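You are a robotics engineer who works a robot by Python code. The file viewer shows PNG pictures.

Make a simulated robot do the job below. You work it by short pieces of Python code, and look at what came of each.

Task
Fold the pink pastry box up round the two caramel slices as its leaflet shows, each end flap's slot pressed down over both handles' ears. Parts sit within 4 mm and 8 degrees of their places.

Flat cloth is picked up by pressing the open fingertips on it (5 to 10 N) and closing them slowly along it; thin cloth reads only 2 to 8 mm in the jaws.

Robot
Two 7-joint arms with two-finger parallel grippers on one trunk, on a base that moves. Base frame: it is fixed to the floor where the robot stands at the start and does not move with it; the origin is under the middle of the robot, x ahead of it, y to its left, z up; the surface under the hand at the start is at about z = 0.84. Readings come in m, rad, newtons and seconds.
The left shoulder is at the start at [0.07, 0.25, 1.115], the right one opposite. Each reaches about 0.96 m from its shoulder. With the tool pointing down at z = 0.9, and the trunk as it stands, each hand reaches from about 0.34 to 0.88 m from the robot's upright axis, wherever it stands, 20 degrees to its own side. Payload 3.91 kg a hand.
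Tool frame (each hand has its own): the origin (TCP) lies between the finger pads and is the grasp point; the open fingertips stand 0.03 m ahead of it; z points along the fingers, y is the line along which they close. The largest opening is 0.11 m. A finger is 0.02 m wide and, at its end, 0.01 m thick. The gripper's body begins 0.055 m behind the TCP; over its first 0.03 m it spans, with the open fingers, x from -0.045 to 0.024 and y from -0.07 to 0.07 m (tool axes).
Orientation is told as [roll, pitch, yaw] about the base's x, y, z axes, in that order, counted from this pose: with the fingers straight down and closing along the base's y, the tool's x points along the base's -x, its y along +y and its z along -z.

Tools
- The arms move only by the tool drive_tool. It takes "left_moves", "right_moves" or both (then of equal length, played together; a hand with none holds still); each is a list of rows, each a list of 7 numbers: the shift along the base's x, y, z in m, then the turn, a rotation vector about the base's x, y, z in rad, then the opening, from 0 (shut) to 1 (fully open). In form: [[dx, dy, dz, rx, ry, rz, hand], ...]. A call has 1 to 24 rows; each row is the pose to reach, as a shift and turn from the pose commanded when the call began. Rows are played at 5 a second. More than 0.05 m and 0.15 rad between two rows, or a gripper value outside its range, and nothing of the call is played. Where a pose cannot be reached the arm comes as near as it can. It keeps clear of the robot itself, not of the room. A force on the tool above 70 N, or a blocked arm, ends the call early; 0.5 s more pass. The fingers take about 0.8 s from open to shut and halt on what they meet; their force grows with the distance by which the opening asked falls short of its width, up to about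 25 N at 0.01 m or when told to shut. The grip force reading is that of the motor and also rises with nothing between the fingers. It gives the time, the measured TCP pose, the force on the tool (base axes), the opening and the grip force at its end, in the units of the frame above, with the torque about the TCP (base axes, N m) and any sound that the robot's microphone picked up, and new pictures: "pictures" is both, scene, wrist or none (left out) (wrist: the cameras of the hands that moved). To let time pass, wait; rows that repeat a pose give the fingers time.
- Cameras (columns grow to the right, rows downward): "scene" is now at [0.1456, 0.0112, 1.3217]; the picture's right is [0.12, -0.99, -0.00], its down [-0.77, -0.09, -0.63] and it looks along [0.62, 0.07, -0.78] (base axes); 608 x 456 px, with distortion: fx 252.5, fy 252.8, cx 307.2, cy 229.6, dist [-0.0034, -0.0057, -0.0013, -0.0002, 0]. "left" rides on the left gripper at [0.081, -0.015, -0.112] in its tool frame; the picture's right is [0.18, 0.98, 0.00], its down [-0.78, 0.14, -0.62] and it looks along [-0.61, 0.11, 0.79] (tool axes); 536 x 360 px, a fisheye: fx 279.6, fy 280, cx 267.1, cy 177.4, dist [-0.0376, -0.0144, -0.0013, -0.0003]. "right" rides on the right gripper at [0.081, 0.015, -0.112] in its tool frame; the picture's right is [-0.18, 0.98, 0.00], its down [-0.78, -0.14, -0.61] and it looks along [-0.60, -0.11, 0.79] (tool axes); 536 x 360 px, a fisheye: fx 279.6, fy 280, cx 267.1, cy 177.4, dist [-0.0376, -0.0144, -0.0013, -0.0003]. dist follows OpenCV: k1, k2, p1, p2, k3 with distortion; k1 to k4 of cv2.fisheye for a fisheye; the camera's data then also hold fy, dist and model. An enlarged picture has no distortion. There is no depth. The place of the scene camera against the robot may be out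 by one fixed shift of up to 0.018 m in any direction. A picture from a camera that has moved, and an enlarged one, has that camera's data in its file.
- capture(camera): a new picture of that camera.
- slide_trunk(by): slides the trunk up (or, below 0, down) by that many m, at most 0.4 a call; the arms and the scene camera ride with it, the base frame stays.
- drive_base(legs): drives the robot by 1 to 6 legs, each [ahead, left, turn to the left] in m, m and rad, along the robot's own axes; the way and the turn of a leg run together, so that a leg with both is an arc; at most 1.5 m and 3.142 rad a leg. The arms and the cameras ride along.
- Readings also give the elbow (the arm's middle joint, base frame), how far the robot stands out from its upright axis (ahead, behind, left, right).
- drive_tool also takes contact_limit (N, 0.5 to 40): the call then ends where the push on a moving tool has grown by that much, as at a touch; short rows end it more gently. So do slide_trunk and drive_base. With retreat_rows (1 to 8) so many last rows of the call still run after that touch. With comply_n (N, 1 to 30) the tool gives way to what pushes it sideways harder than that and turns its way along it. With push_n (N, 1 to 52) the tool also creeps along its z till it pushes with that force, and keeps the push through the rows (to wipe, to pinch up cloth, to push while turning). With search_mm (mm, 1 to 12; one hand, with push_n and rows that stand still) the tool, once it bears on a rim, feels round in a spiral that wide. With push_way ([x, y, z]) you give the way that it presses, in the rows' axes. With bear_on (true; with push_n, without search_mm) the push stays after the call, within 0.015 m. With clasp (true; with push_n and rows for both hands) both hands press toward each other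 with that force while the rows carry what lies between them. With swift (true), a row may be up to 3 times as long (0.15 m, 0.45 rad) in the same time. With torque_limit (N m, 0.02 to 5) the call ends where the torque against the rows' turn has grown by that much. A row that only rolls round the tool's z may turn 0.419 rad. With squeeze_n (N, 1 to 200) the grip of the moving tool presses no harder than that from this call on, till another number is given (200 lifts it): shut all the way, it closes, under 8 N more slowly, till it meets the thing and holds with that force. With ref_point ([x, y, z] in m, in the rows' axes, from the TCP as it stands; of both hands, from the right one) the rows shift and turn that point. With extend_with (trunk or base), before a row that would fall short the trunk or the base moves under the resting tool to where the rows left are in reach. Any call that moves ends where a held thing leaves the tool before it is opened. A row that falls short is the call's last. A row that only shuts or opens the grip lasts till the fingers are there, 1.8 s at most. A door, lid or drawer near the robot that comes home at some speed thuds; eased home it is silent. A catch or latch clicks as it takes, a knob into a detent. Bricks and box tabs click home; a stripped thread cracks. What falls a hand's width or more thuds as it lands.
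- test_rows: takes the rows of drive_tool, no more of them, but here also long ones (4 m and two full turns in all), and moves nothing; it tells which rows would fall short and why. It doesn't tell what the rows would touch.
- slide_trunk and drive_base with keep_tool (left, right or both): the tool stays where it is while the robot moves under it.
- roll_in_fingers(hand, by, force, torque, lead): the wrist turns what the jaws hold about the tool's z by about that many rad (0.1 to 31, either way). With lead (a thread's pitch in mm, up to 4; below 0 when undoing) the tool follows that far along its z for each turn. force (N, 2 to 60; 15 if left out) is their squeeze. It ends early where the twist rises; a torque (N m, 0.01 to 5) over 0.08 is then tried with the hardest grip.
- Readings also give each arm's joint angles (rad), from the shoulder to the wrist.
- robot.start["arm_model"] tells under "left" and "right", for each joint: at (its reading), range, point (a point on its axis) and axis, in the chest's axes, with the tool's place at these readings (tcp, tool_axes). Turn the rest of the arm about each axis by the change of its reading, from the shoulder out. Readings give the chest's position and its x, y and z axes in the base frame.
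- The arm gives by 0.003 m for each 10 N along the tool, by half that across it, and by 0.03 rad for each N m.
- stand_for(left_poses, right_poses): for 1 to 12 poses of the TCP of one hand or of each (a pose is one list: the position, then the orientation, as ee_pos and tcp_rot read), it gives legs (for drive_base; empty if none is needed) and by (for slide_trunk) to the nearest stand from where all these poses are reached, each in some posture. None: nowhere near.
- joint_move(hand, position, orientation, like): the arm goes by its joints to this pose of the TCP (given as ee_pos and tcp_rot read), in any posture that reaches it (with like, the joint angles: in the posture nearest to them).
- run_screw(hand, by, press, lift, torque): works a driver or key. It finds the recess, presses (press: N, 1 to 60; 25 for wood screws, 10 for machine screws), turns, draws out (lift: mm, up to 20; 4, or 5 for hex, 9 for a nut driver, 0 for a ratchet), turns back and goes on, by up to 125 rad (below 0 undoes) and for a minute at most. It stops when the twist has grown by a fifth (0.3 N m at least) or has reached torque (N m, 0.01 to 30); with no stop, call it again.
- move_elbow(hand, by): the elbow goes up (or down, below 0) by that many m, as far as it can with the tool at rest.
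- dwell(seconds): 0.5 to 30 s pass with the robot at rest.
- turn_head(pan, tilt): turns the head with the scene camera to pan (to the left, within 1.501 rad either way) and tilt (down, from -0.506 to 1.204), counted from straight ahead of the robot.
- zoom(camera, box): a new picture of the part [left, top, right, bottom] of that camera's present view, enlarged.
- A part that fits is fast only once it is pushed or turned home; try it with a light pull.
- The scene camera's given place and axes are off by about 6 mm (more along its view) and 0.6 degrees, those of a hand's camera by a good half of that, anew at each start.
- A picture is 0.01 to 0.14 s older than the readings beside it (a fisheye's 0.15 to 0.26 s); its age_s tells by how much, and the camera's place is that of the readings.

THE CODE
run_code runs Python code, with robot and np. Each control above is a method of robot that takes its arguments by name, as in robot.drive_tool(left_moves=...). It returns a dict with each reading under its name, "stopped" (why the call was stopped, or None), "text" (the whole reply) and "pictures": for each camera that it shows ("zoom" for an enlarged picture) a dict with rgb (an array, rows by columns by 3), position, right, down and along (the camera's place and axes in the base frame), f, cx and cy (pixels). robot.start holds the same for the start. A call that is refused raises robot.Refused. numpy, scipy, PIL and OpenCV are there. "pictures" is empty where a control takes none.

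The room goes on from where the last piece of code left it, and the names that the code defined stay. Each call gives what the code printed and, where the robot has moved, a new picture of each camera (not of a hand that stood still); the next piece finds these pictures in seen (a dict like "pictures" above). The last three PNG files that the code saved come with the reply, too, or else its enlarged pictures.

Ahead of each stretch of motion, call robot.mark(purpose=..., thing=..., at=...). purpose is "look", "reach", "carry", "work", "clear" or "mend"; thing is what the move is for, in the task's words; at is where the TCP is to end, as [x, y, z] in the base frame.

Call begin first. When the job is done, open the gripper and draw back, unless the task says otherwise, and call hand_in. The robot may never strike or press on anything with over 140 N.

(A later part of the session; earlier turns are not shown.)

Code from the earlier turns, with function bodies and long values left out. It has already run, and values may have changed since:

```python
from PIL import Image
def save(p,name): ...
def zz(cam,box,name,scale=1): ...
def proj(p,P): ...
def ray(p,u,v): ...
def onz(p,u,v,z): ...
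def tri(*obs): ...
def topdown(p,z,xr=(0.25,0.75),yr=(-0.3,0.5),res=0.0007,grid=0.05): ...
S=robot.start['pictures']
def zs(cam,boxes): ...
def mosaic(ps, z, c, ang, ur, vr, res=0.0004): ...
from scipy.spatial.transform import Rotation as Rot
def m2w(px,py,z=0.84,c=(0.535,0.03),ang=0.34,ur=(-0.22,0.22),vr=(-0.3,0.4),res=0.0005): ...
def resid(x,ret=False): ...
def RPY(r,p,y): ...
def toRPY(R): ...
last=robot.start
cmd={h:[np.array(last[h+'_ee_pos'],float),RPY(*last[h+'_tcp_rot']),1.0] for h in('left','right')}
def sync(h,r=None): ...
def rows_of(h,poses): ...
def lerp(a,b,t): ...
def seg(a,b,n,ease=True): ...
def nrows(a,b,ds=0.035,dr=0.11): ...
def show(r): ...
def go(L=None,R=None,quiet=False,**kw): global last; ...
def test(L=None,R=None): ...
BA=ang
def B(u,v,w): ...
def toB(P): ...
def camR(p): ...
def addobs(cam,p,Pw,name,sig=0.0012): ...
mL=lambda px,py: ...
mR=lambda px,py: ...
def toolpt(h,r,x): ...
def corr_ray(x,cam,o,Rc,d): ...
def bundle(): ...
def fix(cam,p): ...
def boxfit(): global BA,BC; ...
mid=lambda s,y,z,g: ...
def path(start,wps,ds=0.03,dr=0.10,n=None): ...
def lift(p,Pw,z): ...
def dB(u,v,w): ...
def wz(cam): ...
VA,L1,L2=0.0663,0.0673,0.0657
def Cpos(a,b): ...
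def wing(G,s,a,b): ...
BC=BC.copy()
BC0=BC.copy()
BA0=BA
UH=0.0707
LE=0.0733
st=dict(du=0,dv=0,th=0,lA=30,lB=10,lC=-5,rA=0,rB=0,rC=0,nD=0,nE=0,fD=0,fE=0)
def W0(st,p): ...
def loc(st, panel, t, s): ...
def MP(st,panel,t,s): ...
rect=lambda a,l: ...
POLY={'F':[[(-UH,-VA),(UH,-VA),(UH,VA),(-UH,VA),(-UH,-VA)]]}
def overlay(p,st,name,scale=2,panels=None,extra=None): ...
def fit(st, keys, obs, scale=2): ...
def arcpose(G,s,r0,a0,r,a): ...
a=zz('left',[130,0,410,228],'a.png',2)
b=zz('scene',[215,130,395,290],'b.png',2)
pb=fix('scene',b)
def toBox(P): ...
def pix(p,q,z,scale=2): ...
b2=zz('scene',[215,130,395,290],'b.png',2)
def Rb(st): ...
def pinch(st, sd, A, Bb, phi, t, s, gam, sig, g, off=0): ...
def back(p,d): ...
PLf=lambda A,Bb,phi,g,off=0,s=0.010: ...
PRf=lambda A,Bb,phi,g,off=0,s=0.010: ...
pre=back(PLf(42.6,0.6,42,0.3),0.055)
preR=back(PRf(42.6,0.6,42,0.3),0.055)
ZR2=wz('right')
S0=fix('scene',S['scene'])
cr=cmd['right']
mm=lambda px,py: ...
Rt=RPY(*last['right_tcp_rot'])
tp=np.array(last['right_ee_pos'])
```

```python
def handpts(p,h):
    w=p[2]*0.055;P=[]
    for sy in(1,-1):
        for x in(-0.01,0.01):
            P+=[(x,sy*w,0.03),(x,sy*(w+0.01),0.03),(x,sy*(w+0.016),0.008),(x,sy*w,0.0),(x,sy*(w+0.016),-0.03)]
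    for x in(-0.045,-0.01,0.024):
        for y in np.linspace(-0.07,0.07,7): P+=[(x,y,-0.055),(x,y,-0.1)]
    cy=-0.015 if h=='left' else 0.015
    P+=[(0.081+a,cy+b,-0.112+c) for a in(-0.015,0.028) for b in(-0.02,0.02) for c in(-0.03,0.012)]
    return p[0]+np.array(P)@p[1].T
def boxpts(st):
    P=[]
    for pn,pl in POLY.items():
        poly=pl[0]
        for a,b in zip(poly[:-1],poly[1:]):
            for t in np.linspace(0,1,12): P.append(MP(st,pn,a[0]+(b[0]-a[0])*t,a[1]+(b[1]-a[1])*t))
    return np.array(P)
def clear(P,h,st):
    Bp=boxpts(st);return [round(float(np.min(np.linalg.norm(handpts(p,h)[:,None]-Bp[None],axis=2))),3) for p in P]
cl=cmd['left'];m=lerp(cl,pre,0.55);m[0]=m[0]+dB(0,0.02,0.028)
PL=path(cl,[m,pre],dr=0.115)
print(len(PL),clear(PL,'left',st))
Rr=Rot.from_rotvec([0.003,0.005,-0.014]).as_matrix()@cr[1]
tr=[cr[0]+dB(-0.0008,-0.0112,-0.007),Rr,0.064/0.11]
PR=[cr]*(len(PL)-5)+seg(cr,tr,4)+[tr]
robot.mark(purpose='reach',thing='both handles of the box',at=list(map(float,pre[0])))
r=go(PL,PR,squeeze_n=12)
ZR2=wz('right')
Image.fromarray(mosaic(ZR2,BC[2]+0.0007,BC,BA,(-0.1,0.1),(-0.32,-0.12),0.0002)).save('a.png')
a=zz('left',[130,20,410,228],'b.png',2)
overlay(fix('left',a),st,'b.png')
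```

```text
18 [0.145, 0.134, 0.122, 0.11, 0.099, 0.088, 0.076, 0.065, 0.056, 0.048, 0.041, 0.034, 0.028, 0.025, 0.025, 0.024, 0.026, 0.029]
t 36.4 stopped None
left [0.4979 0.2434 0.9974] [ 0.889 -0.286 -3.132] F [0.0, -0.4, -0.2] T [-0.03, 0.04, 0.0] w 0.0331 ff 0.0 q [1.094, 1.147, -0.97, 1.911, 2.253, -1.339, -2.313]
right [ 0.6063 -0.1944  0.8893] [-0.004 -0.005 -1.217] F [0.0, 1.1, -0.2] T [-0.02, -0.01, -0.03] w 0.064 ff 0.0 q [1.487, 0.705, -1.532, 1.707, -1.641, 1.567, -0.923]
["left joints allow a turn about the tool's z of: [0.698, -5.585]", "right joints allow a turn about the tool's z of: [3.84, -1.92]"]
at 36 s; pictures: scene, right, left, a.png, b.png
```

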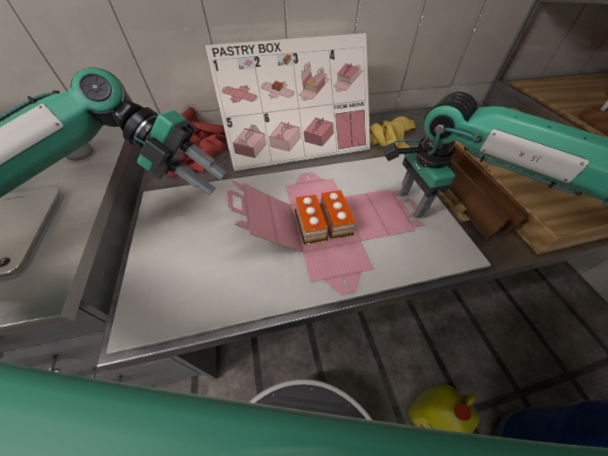

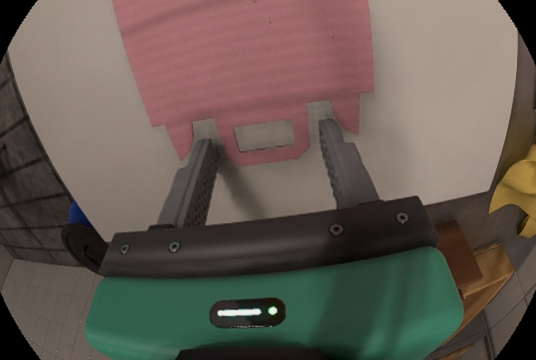

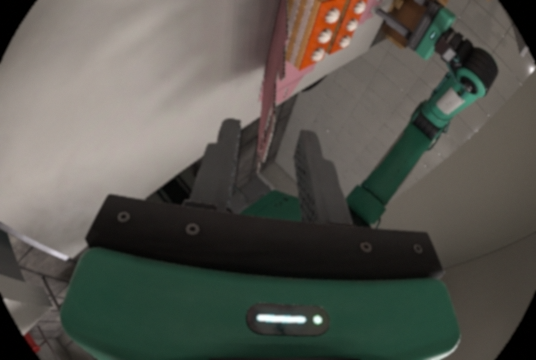

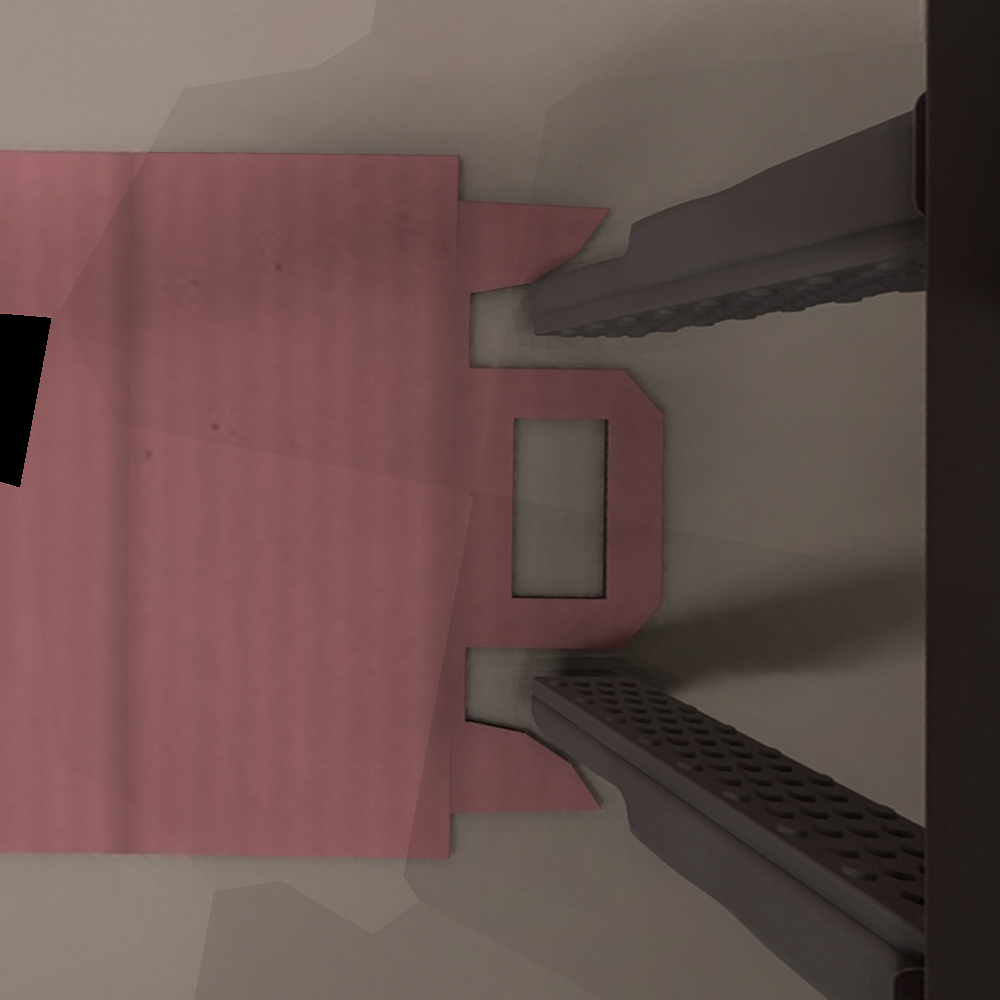

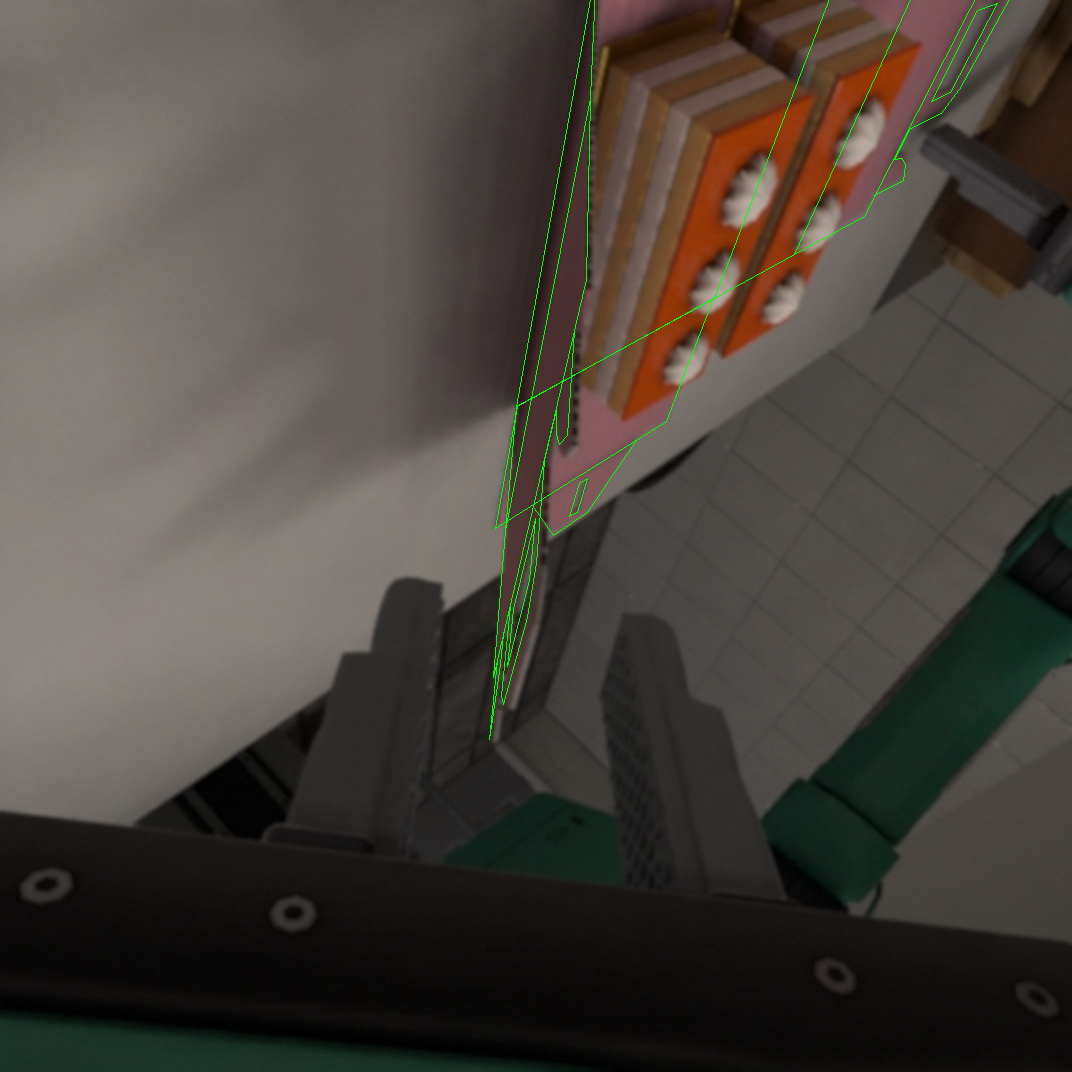

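```python
c=cmd['right']
robot.mark(purpose='reach',thing='right handle of the box',at=list(map(float,c[0]-[0,0,0.008])))
Rr=Rot.from_rotvec([0.002,0.003,0]).as_matrix()@c[1]
r=go(R=[[c[0]+dB(0,-0.0008,-z),Rr,c[2]] for z in(0.004,0.006,0.008,0.010,0.012,0.014)],contact_limit=3,squeeze_n=7)
c=cmd['right']
robot.mark(purpose='work',thing='right handle of the box',at=list(map(float,c[0])))
r=go(R=[[c[0],c[1],c[2]]]*3,push_n=3.5,squeeze_n=7)
sync('right');c=cmd['right']
r=go(R=[[c[0],c[1],0.045/0.11]]*4,squeeze_n=7)
print(toB(last['right_ee_pos']))
a=zz('right',[170,80,370,214],'a.png',2)
```

```text
t 38.0 stopped stopped in row 5 (right hand): the force on the tool changed by as much as was asked; the commanded pose now lies on the row's line, as far along as the tool got
left [0.498  0.2433 0.9974] [ 0.889 -0.286 -3.13 ] F [-0.6, 0.2, 0.0] T [-0.02, -0.01, 0.02] w 0.0331 ff 0.0 q [1.094, 1.147, -0.97, 1.911, 2.253, -1.339, -2.311]
right [ 0.6064 -0.1954  0.8826] [-9.000e-03 -1.000e-03 -1.222e+00] F [-0.2, -0.3, 0.0] T [-0.06, -0.03, -0.02] w 0.064 ff 0.1 q [1.477, 0.707, -1.534, 1.702, -1.642, 1.56, -0.925]
["right joints allow a turn about the tool's z of: [3.84, -1.92]", "stopped in row 5 (right hand): the force on the tool changed by as much as was asked; the commanded pose now lies on the row's line, as far along as the tool got"]
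t 38.8 stopped None
left [0.4978 0.2432 0.9976] [ 0.889 -0.286 -3.13 ] F [0.4, 0.4, 0.5] T [0.0, 0.01, 0.01] w 0.0331 ff 0.1 q [1.094, 1.147, -0.97, 1.911, 2.253, -1.339, -2.311]
right [ 0.6064 -0.1953  0.8824] [-0.007 -0.002 -1.224] F [-0.3, -1.7, 4.0] T [0.02, -0.1, 0.01] w 0.0636 ff 0.1 q [1.475, 0.707, -1.534, 1.702, -1.646, 1.557, -0.923]
["right joints allow a turn about the tool's z of: [3.84, -1.92]"]
t 40.4 stopped None
left [0.4979 0.2436 0.9974] [ 0.889 -0.286 -3.13 ] F [-0.6, 0.1, -0.3] T [0.02, -0.01, 0.0] w 0.0331 ff 0.0 q [1.094, 1.147, -0.97, 1.911, 2.253, -1.339, -2.311]
right [ 0.6065 -0.1949  0.8823] [-5.000e-03 -1.000e-03 -1.224e+00] F [2.3, 0.4, 4.7] T [0.07, -0.18, 0.01] w 0.0554 ff 6.4 q [1.475, 0.709, -1.532, 1.703, -1.646, 1.555, -0.923]
["right joints allow a turn about the tool's z of: [3.84, -1.92]"]
[-0.00107241 -0.23533471  0.03146062]
at 40 s; pictures: scene, right, a.png
```

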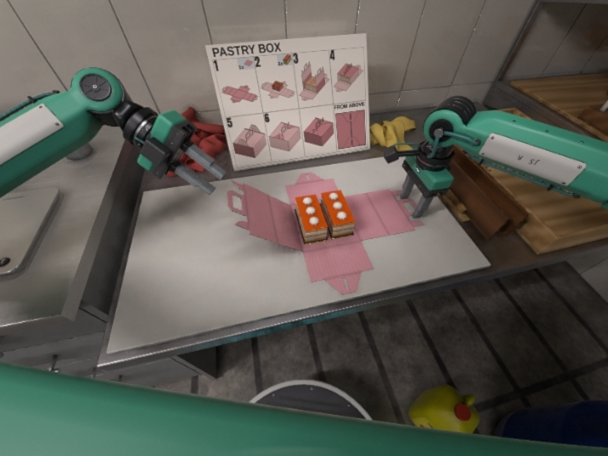

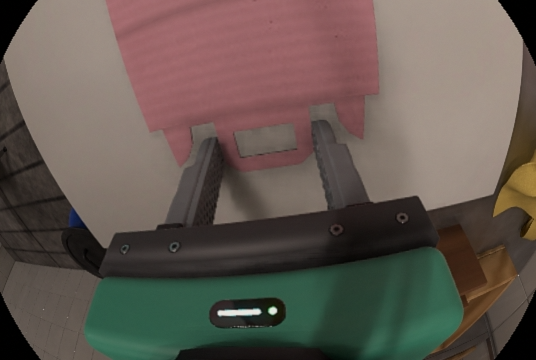

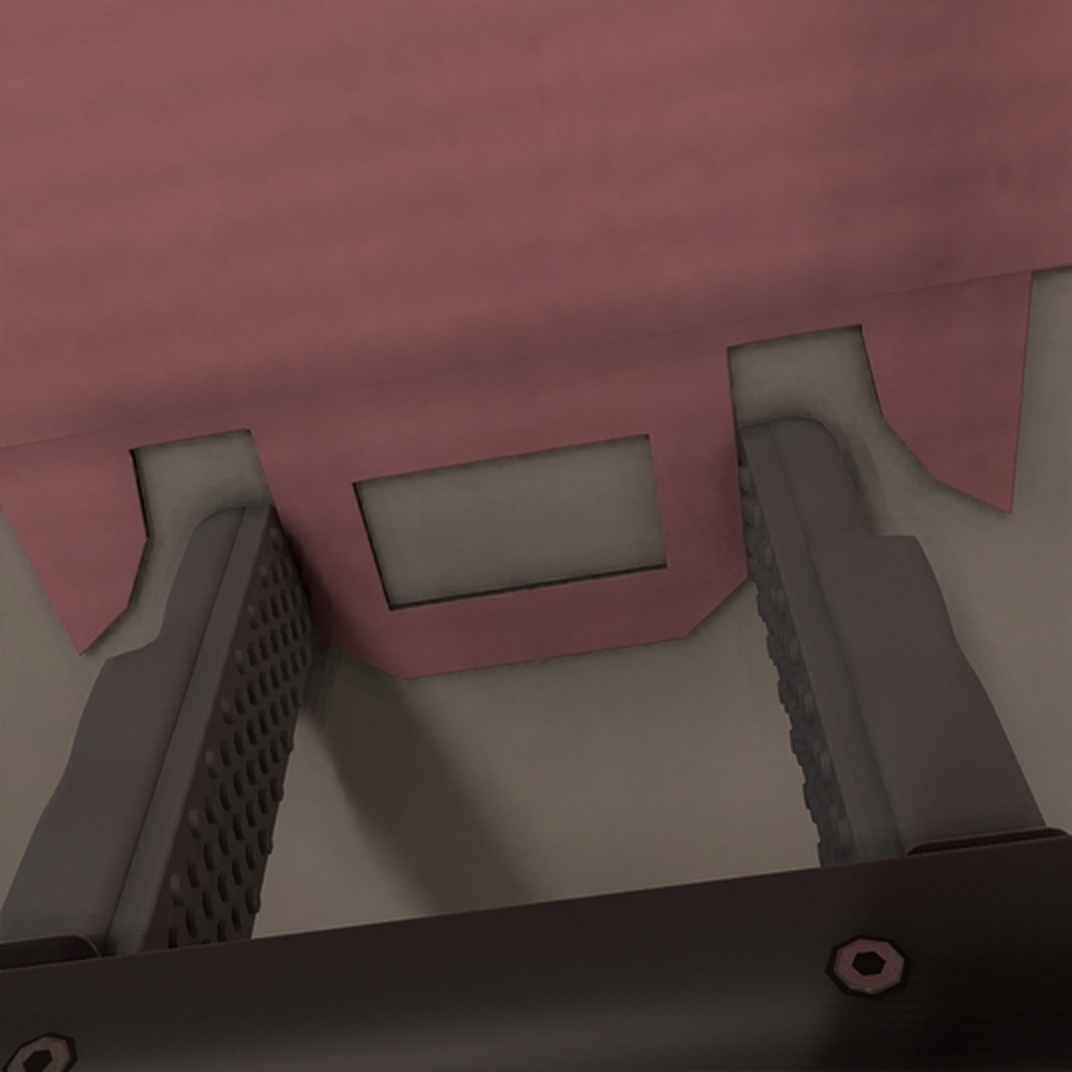

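```python
c=cmd['right'];G2=[c[0].copy(),c[1].copy(),c[2]]
BC=W0(st,[0,0,0]);BA=BA0+np.radians(st['th'])
AA=np.radians([1,4,9,16,24,32,40,48,56,64,72,80,87,93,98,101,102.5])
P=[arcpose(G2,-1,0.166,0,0.166-0.0016*a/AA[-1],a) for a in AA]
robot.mark(purpose='work',thing='right side wall of the box',at=list(map(float,P[-1][0])))
r=go(R=P,squeeze_n=7)
b=zz('scene',[215,130,415,290],'b.png',2)
```

```text
t 44.1 stopped None
left [0.498  0.2437 0.9974] [ 0.889 -0.286 -3.13 ] F [-0.8, 0.3, 0.4] T [0.02, 0.03, 0.0] w 0.0331 ff 0.1 q [1.1, 1.145, -0.969, 1.911, 2.255, -1.34, -2.306]
right [ 0.5382 -0.005   1.0416] [-1.100e-02 -1.000e-03 -1.226e+00] F [0.5, -0.6, 1.3] T [-0.07, 0.01, -0.01] w 0.0554 ff 7.4 q [1.712, 0.33, -1.421, 1.696, -1.405, 1.752, -0.524]
["right joints allow a turn about the tool's z of: [4.189, -2.443]"]
at 44 s; pictures: scene, right, b.png
```

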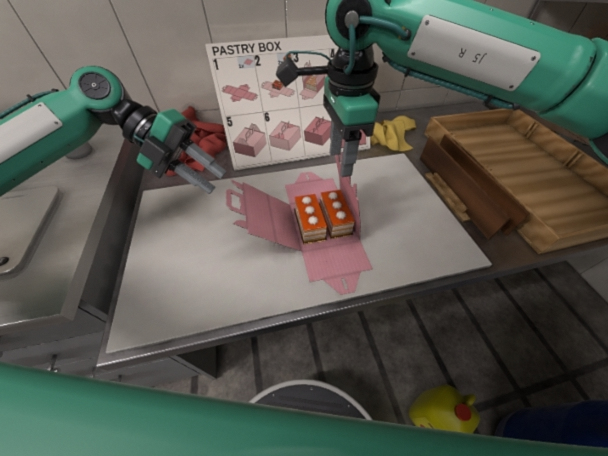

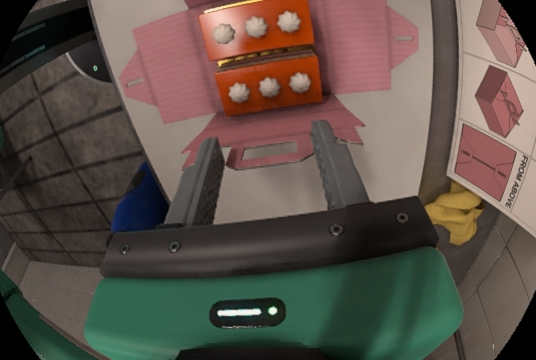

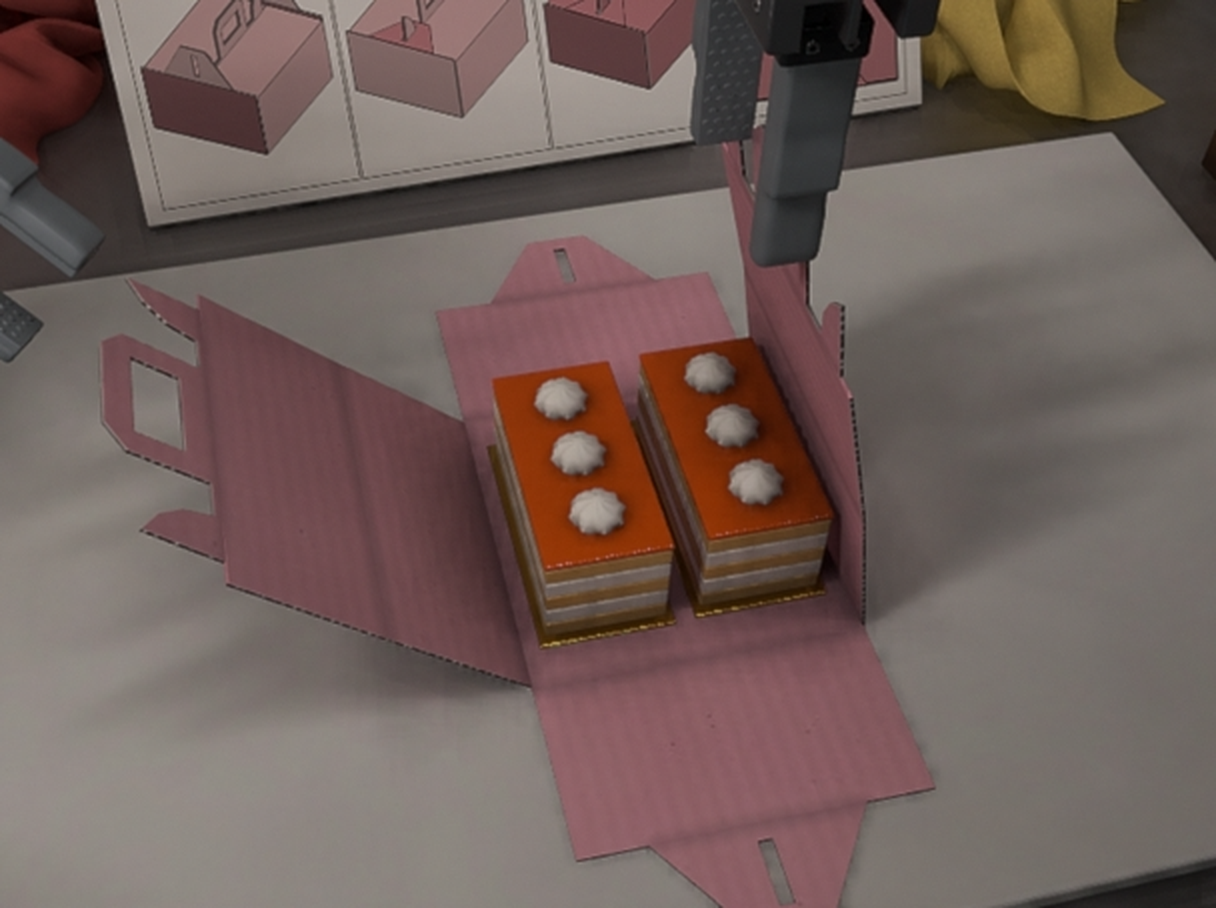

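```python
c=cmd['right']
robot.mark(purpose='clear',thing='right side wall of the box',at=list(map(float,c[0]+[0,0,0.016])))
r=go(R=[[c[0],c[1],0.066/0.11],[c[0]+[0,0,0.008],c[1],0.066/0.11],[c[0]+[0,0,0.016],c[1],0.066/0.11]],squeeze_n=12,quiet=True)
b=zz('scene',[215,130,415,290],'b.png',2)
```

```text
at 45 s; pictures: scene, right, b.png
```

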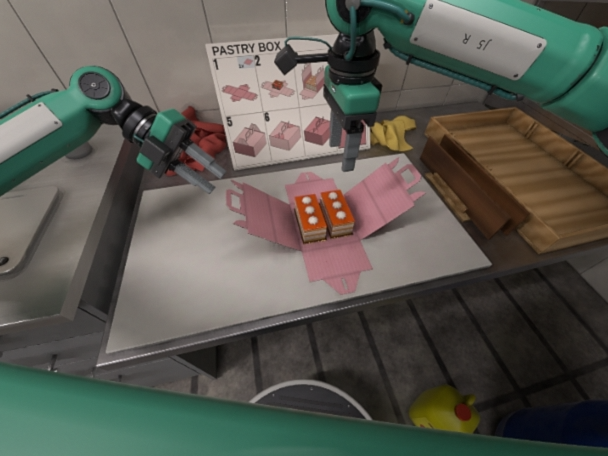

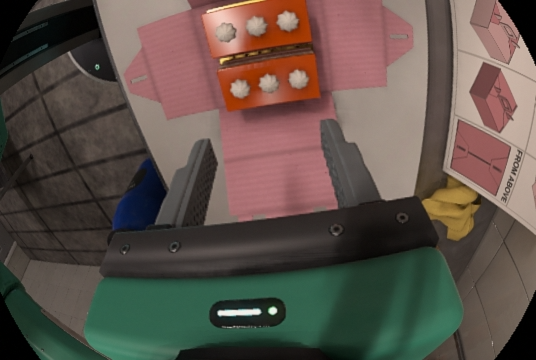

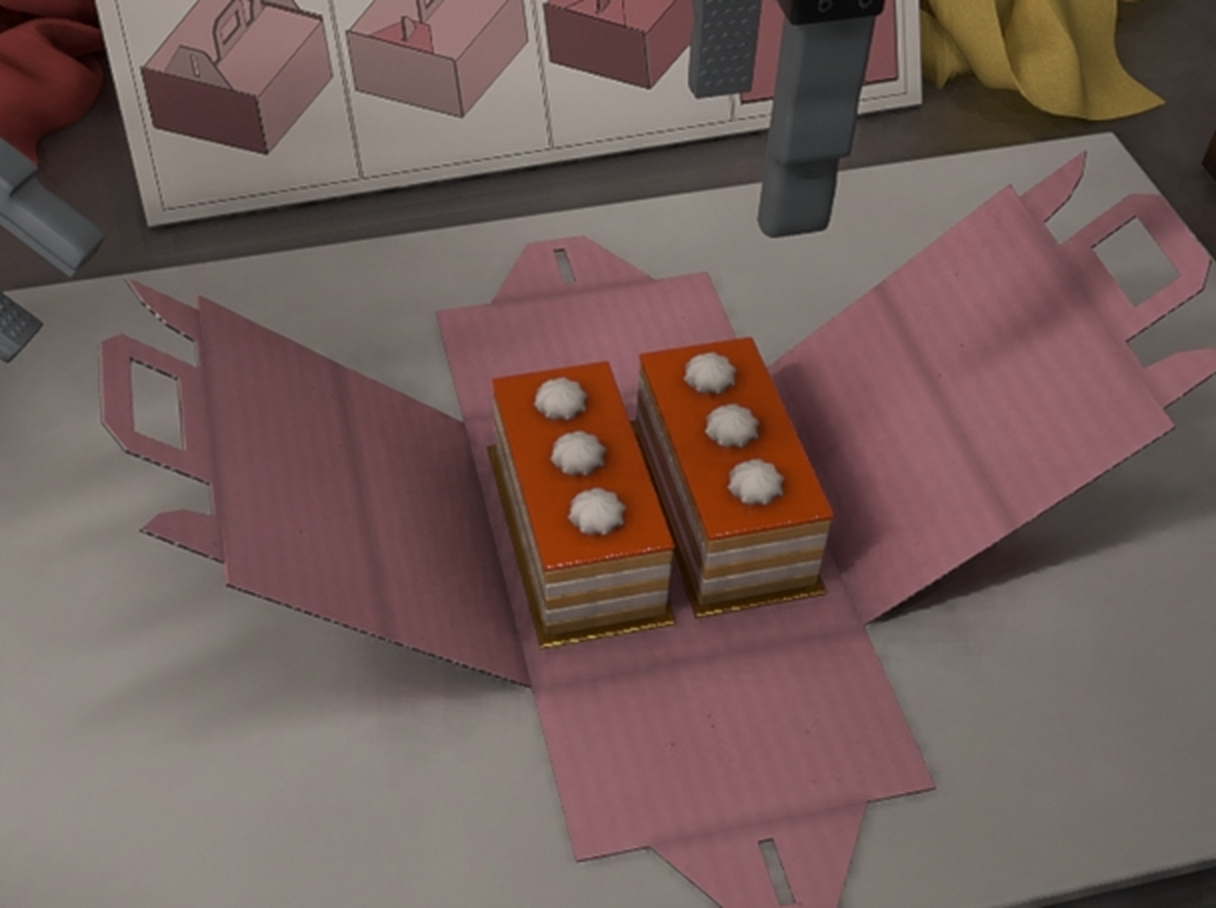

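```python
pb=fix('scene',b)
st.update(rA=40,rB=0,rC=0)
fit(st,['du','dv','th','lA','lB','lC','rA','rB','rC'],[(pb,(199,294),'lB',UH,L2),(pb,(464,422),'F',UH,VA),(pb,(227,585),'lB',-UH,L2),(pb,(532,687),'F',-UH,VA),(pb,(140,530),'lC',-0.06,0.0297),(pb,(128,279),'lC',0.06,0.0297),(pb,(436,311),'fD',0.066,LE),(pb,(707,272),'fD',-0.066,LE),(pb,(577,861),'nD',0.066,LE),(pb,(935,787),'nD',-0.066,LE),(pb,(865,624),'F',-UH,-VA),(pb,(1010,184),'rB',UH,L2),(pb,(1174,427),'rB',-UH,L2),(pb,(1086,151),'rC',0.06,0.0297),(pb,(876,287),'rA',UH,L1),(pb,(1015,526),'rA',-UH,L1)])
phR=st['rA']+st['rB']+st['rC']
preR=back(PRf(st['rA'],st['rB'],phR,0.3),0.04)
cr=cmd['right'];m=lerp(cr,preR,0.55);m[0]=m[0]+dB(-0.012,-0.02,0.03)
PR=path(cr,[m,preR],dr=0.115)
print(len(PR),clear(PR,'right',st));test(R=PR)
```

```text
{'du': 0.0018, 'dv': -0.0105, 'th': -0.7, 'lA': 43.0, 'lB': 0.0, 'lC': -0.6, 'rA': 41.5, 'rB': 0.1, 'rC': -0.4} res [-2  0  0  0  1  0 -1  0  2  0 -1  0  0  0  1 -1  0 -1  0  0 -1  1  0 -1
  1  0 -1  0  2 -4 -1  4]
16 [0.147, 0.135, 0.121, 0.106, 0.093, 0.08, 0.067, 0.057, 0.049, 0.042, 0.035, 0.028, 0.024, 0.021, 0.022, 0.026]
every row is in reach
at 45 s; pictures: scene
```

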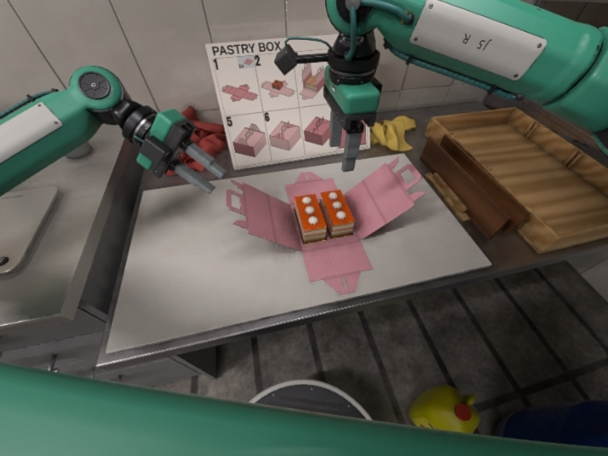

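```python
sync('right');sync('left')
cr=cmd['right'];cl=cmd['left']
phL=st['lA']+st['lB']+st['lC']
gR=PRf(st['rA'],st['rB'],phR,0.2);gL=PLf(st['lA'],st['lB'],phL,0.2)
PR=path(cr,[m,preR],dr=0.115)+seg(preR,gR,4)
PL=[cl]*(len(PR)-5)+seg(cl,gL,5)
robot.mark(purpose='reach',thing='both handles of the box',at=list(map(float,gR[0])))
r=go(PL+[gL],PR+[gR],squeeze_n=12)
print(toBox(last['left_ee_pos'])-toBox(gL[0]),toBox(last['right_ee_pos'])-toBox(gR[0]))
a=zz('left',[170,60,370,214],'a.png',2)
c=zz('right',[170,60,370,214],'c.png',2)
b=zz('scene',[205,130,435,290],'b.png',2)
```

```text
t 50.1 stopped None
left [0.4873 0.2036 0.9667] [ 0.877 -0.291 -3.128] F [0.2, -0.4, -0.2] T [-0.02, -0.03, 0.02] w 0.0219 ff 0.0 q [1.052, 1.094, -1.004, 1.976, 2.168, -1.248, -2.255]
right [ 0.5359 -0.1881  0.9626] [ 0.907 -0.279  0.017] F [0.5, 0.0, 0.3] T [-0.01, 0.02, 0.01] w 0.0237 ff 0.0 q [1.1, 1.114, -1.094, 2.025, -1.199, 0.906, -2.601]
["left joints allow a turn about the tool's z of: [0.873, -5.76]", "right joints allow a turn about the tool's z of: [6.283, -0.349]"]
[ 2.79531282e-04 -4.83635002e-04  9.56446066e-06] [-0.001394   -0.00070359 -0.00096865]
at 50 s; pictures: scene, right, left, a.png, c.png, b.png
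```

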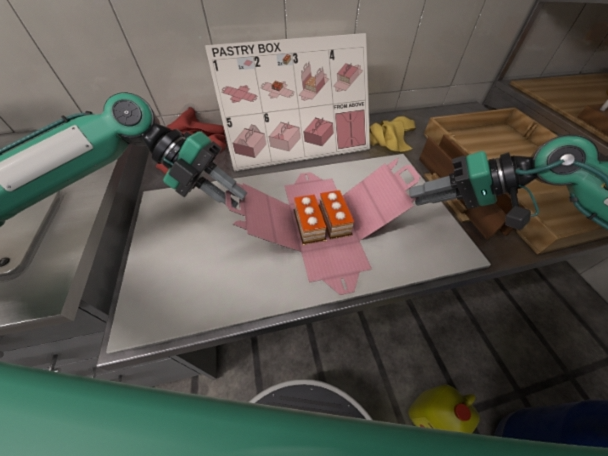

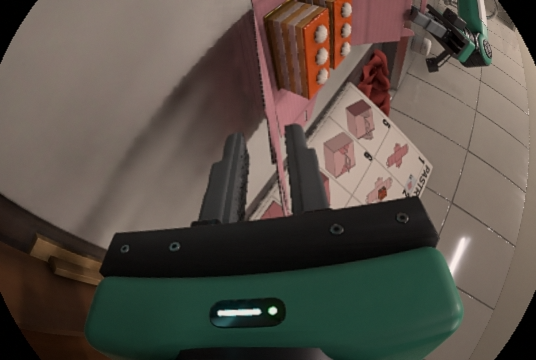

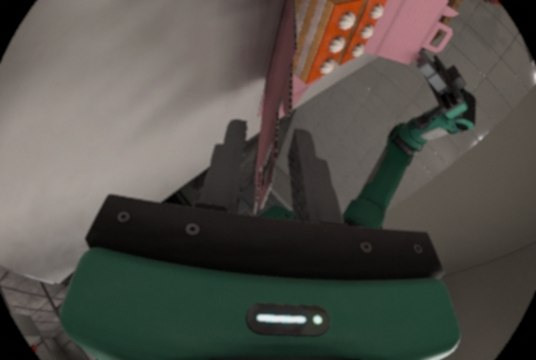

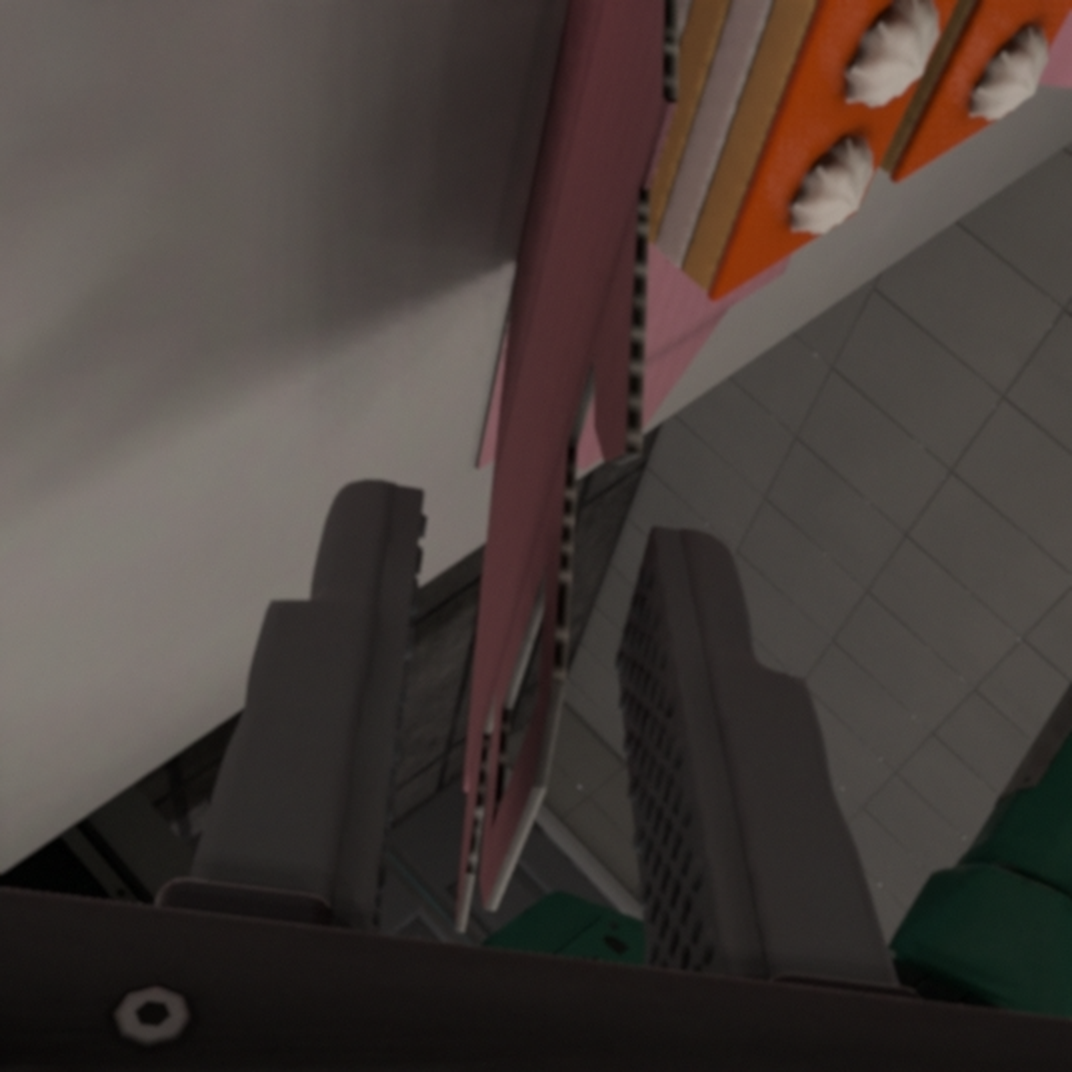

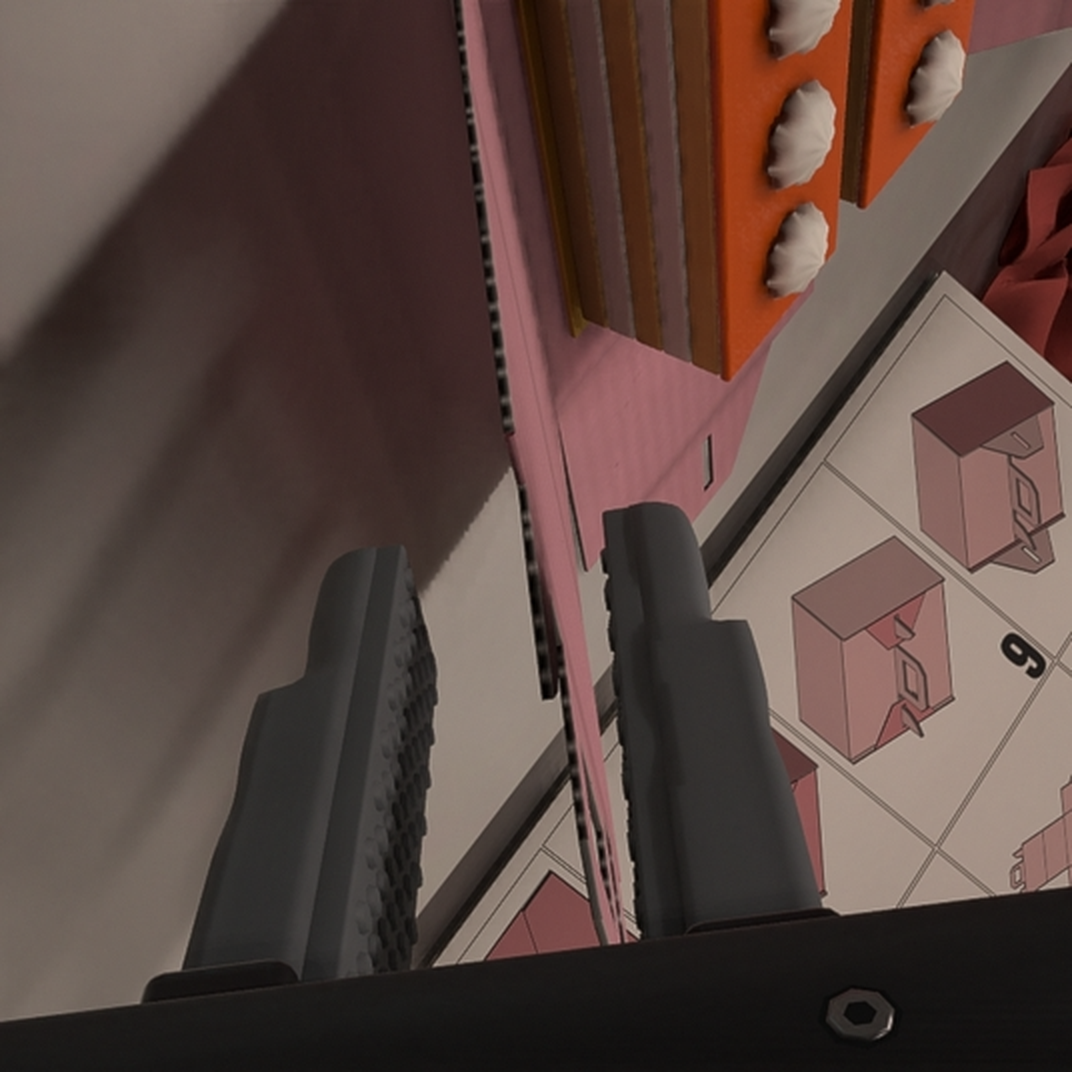

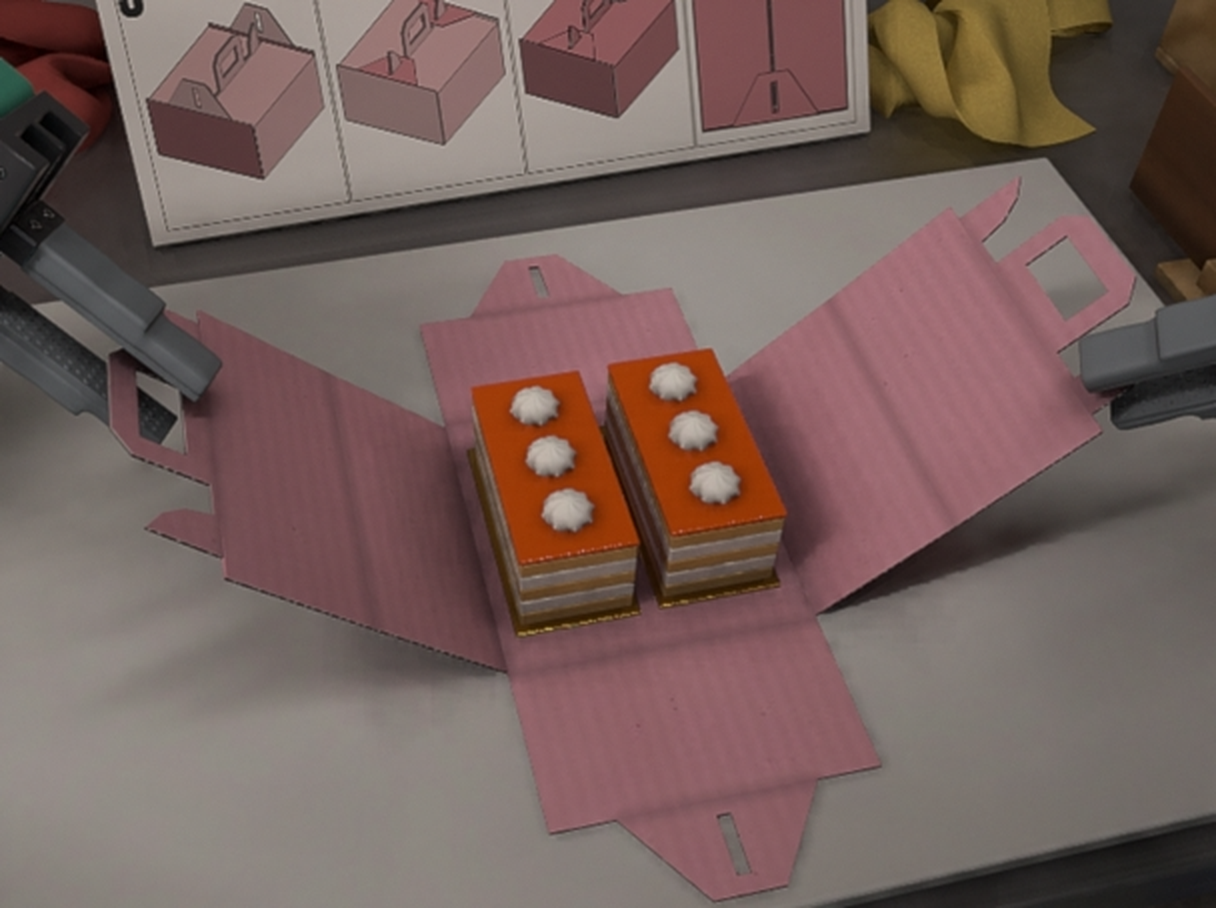

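```python
robot.mark(purpose='work',thing='both side walls of the box',at=list(map(float,PLf(88,12,94,0)[0])))
r=go([[gL[0],gL[1],0]],[[gR[0],gR[1],0]],squeeze_n=18)
def ramp(n): t=np.arange(1,n+1)/n; return 0.5*t+0.5*(3*t**2-2*t**3)
PL=[PLf(43+45*t,12*t,phL+(94-phL)*t,0) for t in ramp(10)]
PR=[PRf(41.5+46.5*t,12*t,phR+(94-phR)*t,0) for t in ramp(10)]
r=go(PL,PR,squeeze_n=18)
a=zz('left',[130,0,410,228],'a.png',2)
c=zz('right',[130,0,410,228],'c.png',2)
b=zz('scene',[235,130,415,300],'b.png',2)
```

```text
t 51.8 stopped None
left [0.4871 0.2039 0.9662] [ 0.876 -0.289 -3.128] F [-0.8, -0.3, -0.2] T [-0.02, -0.02, -0.01] w 0.0014 ff 15.6 q [1.051, 1.094, -1.002, 1.976, 2.166, -1.248, -2.255]
right [ 0.536  -0.1883  0.963 ] [ 0.907 -0.279  0.015] F [0.0, 0.6, 0.2] T [-0.03, 0.03, -0.09] w 0.0004 ff 25.3 q [1.1, 1.114, -1.093, 2.025, -1.201, 0.904, -2.601]
["left joints allow a turn about the tool's z of: [0.873, -5.76]", "right joints allow a turn about the tool's z of: [6.283, -0.349]"]
t 54.3 stopped None
left [0.5338 0.0755 1.0202] [-0.082 -0.44  -2.766] F [-0.4, -0.1, 1.2] T [0.06, -0.04, -0.07] w 0.0013 ff 15.2 q [1.614, 0.461, -1.41, 1.588, 2.056, -1.841, -1.552]
right [ 0.4907 -0.0563  1.021 ] [-0.083 -0.435  0.38 ] F [3.4, 0.6, 0.4] T [0.02, -0.02, -0.14] w 0.0004 ff 25.2 q [1.651, 0.538, -1.393, 2.192, -1.833, 1.658, -1.88]
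["left joints allow a turn about the tool's z of: [1.396, -5.061]", "right joints allow a turn about the tool's z of: [5.061, -1.047]"]
at 54 s; pictures: scene, right, left, a.png, c.png, b.png
```

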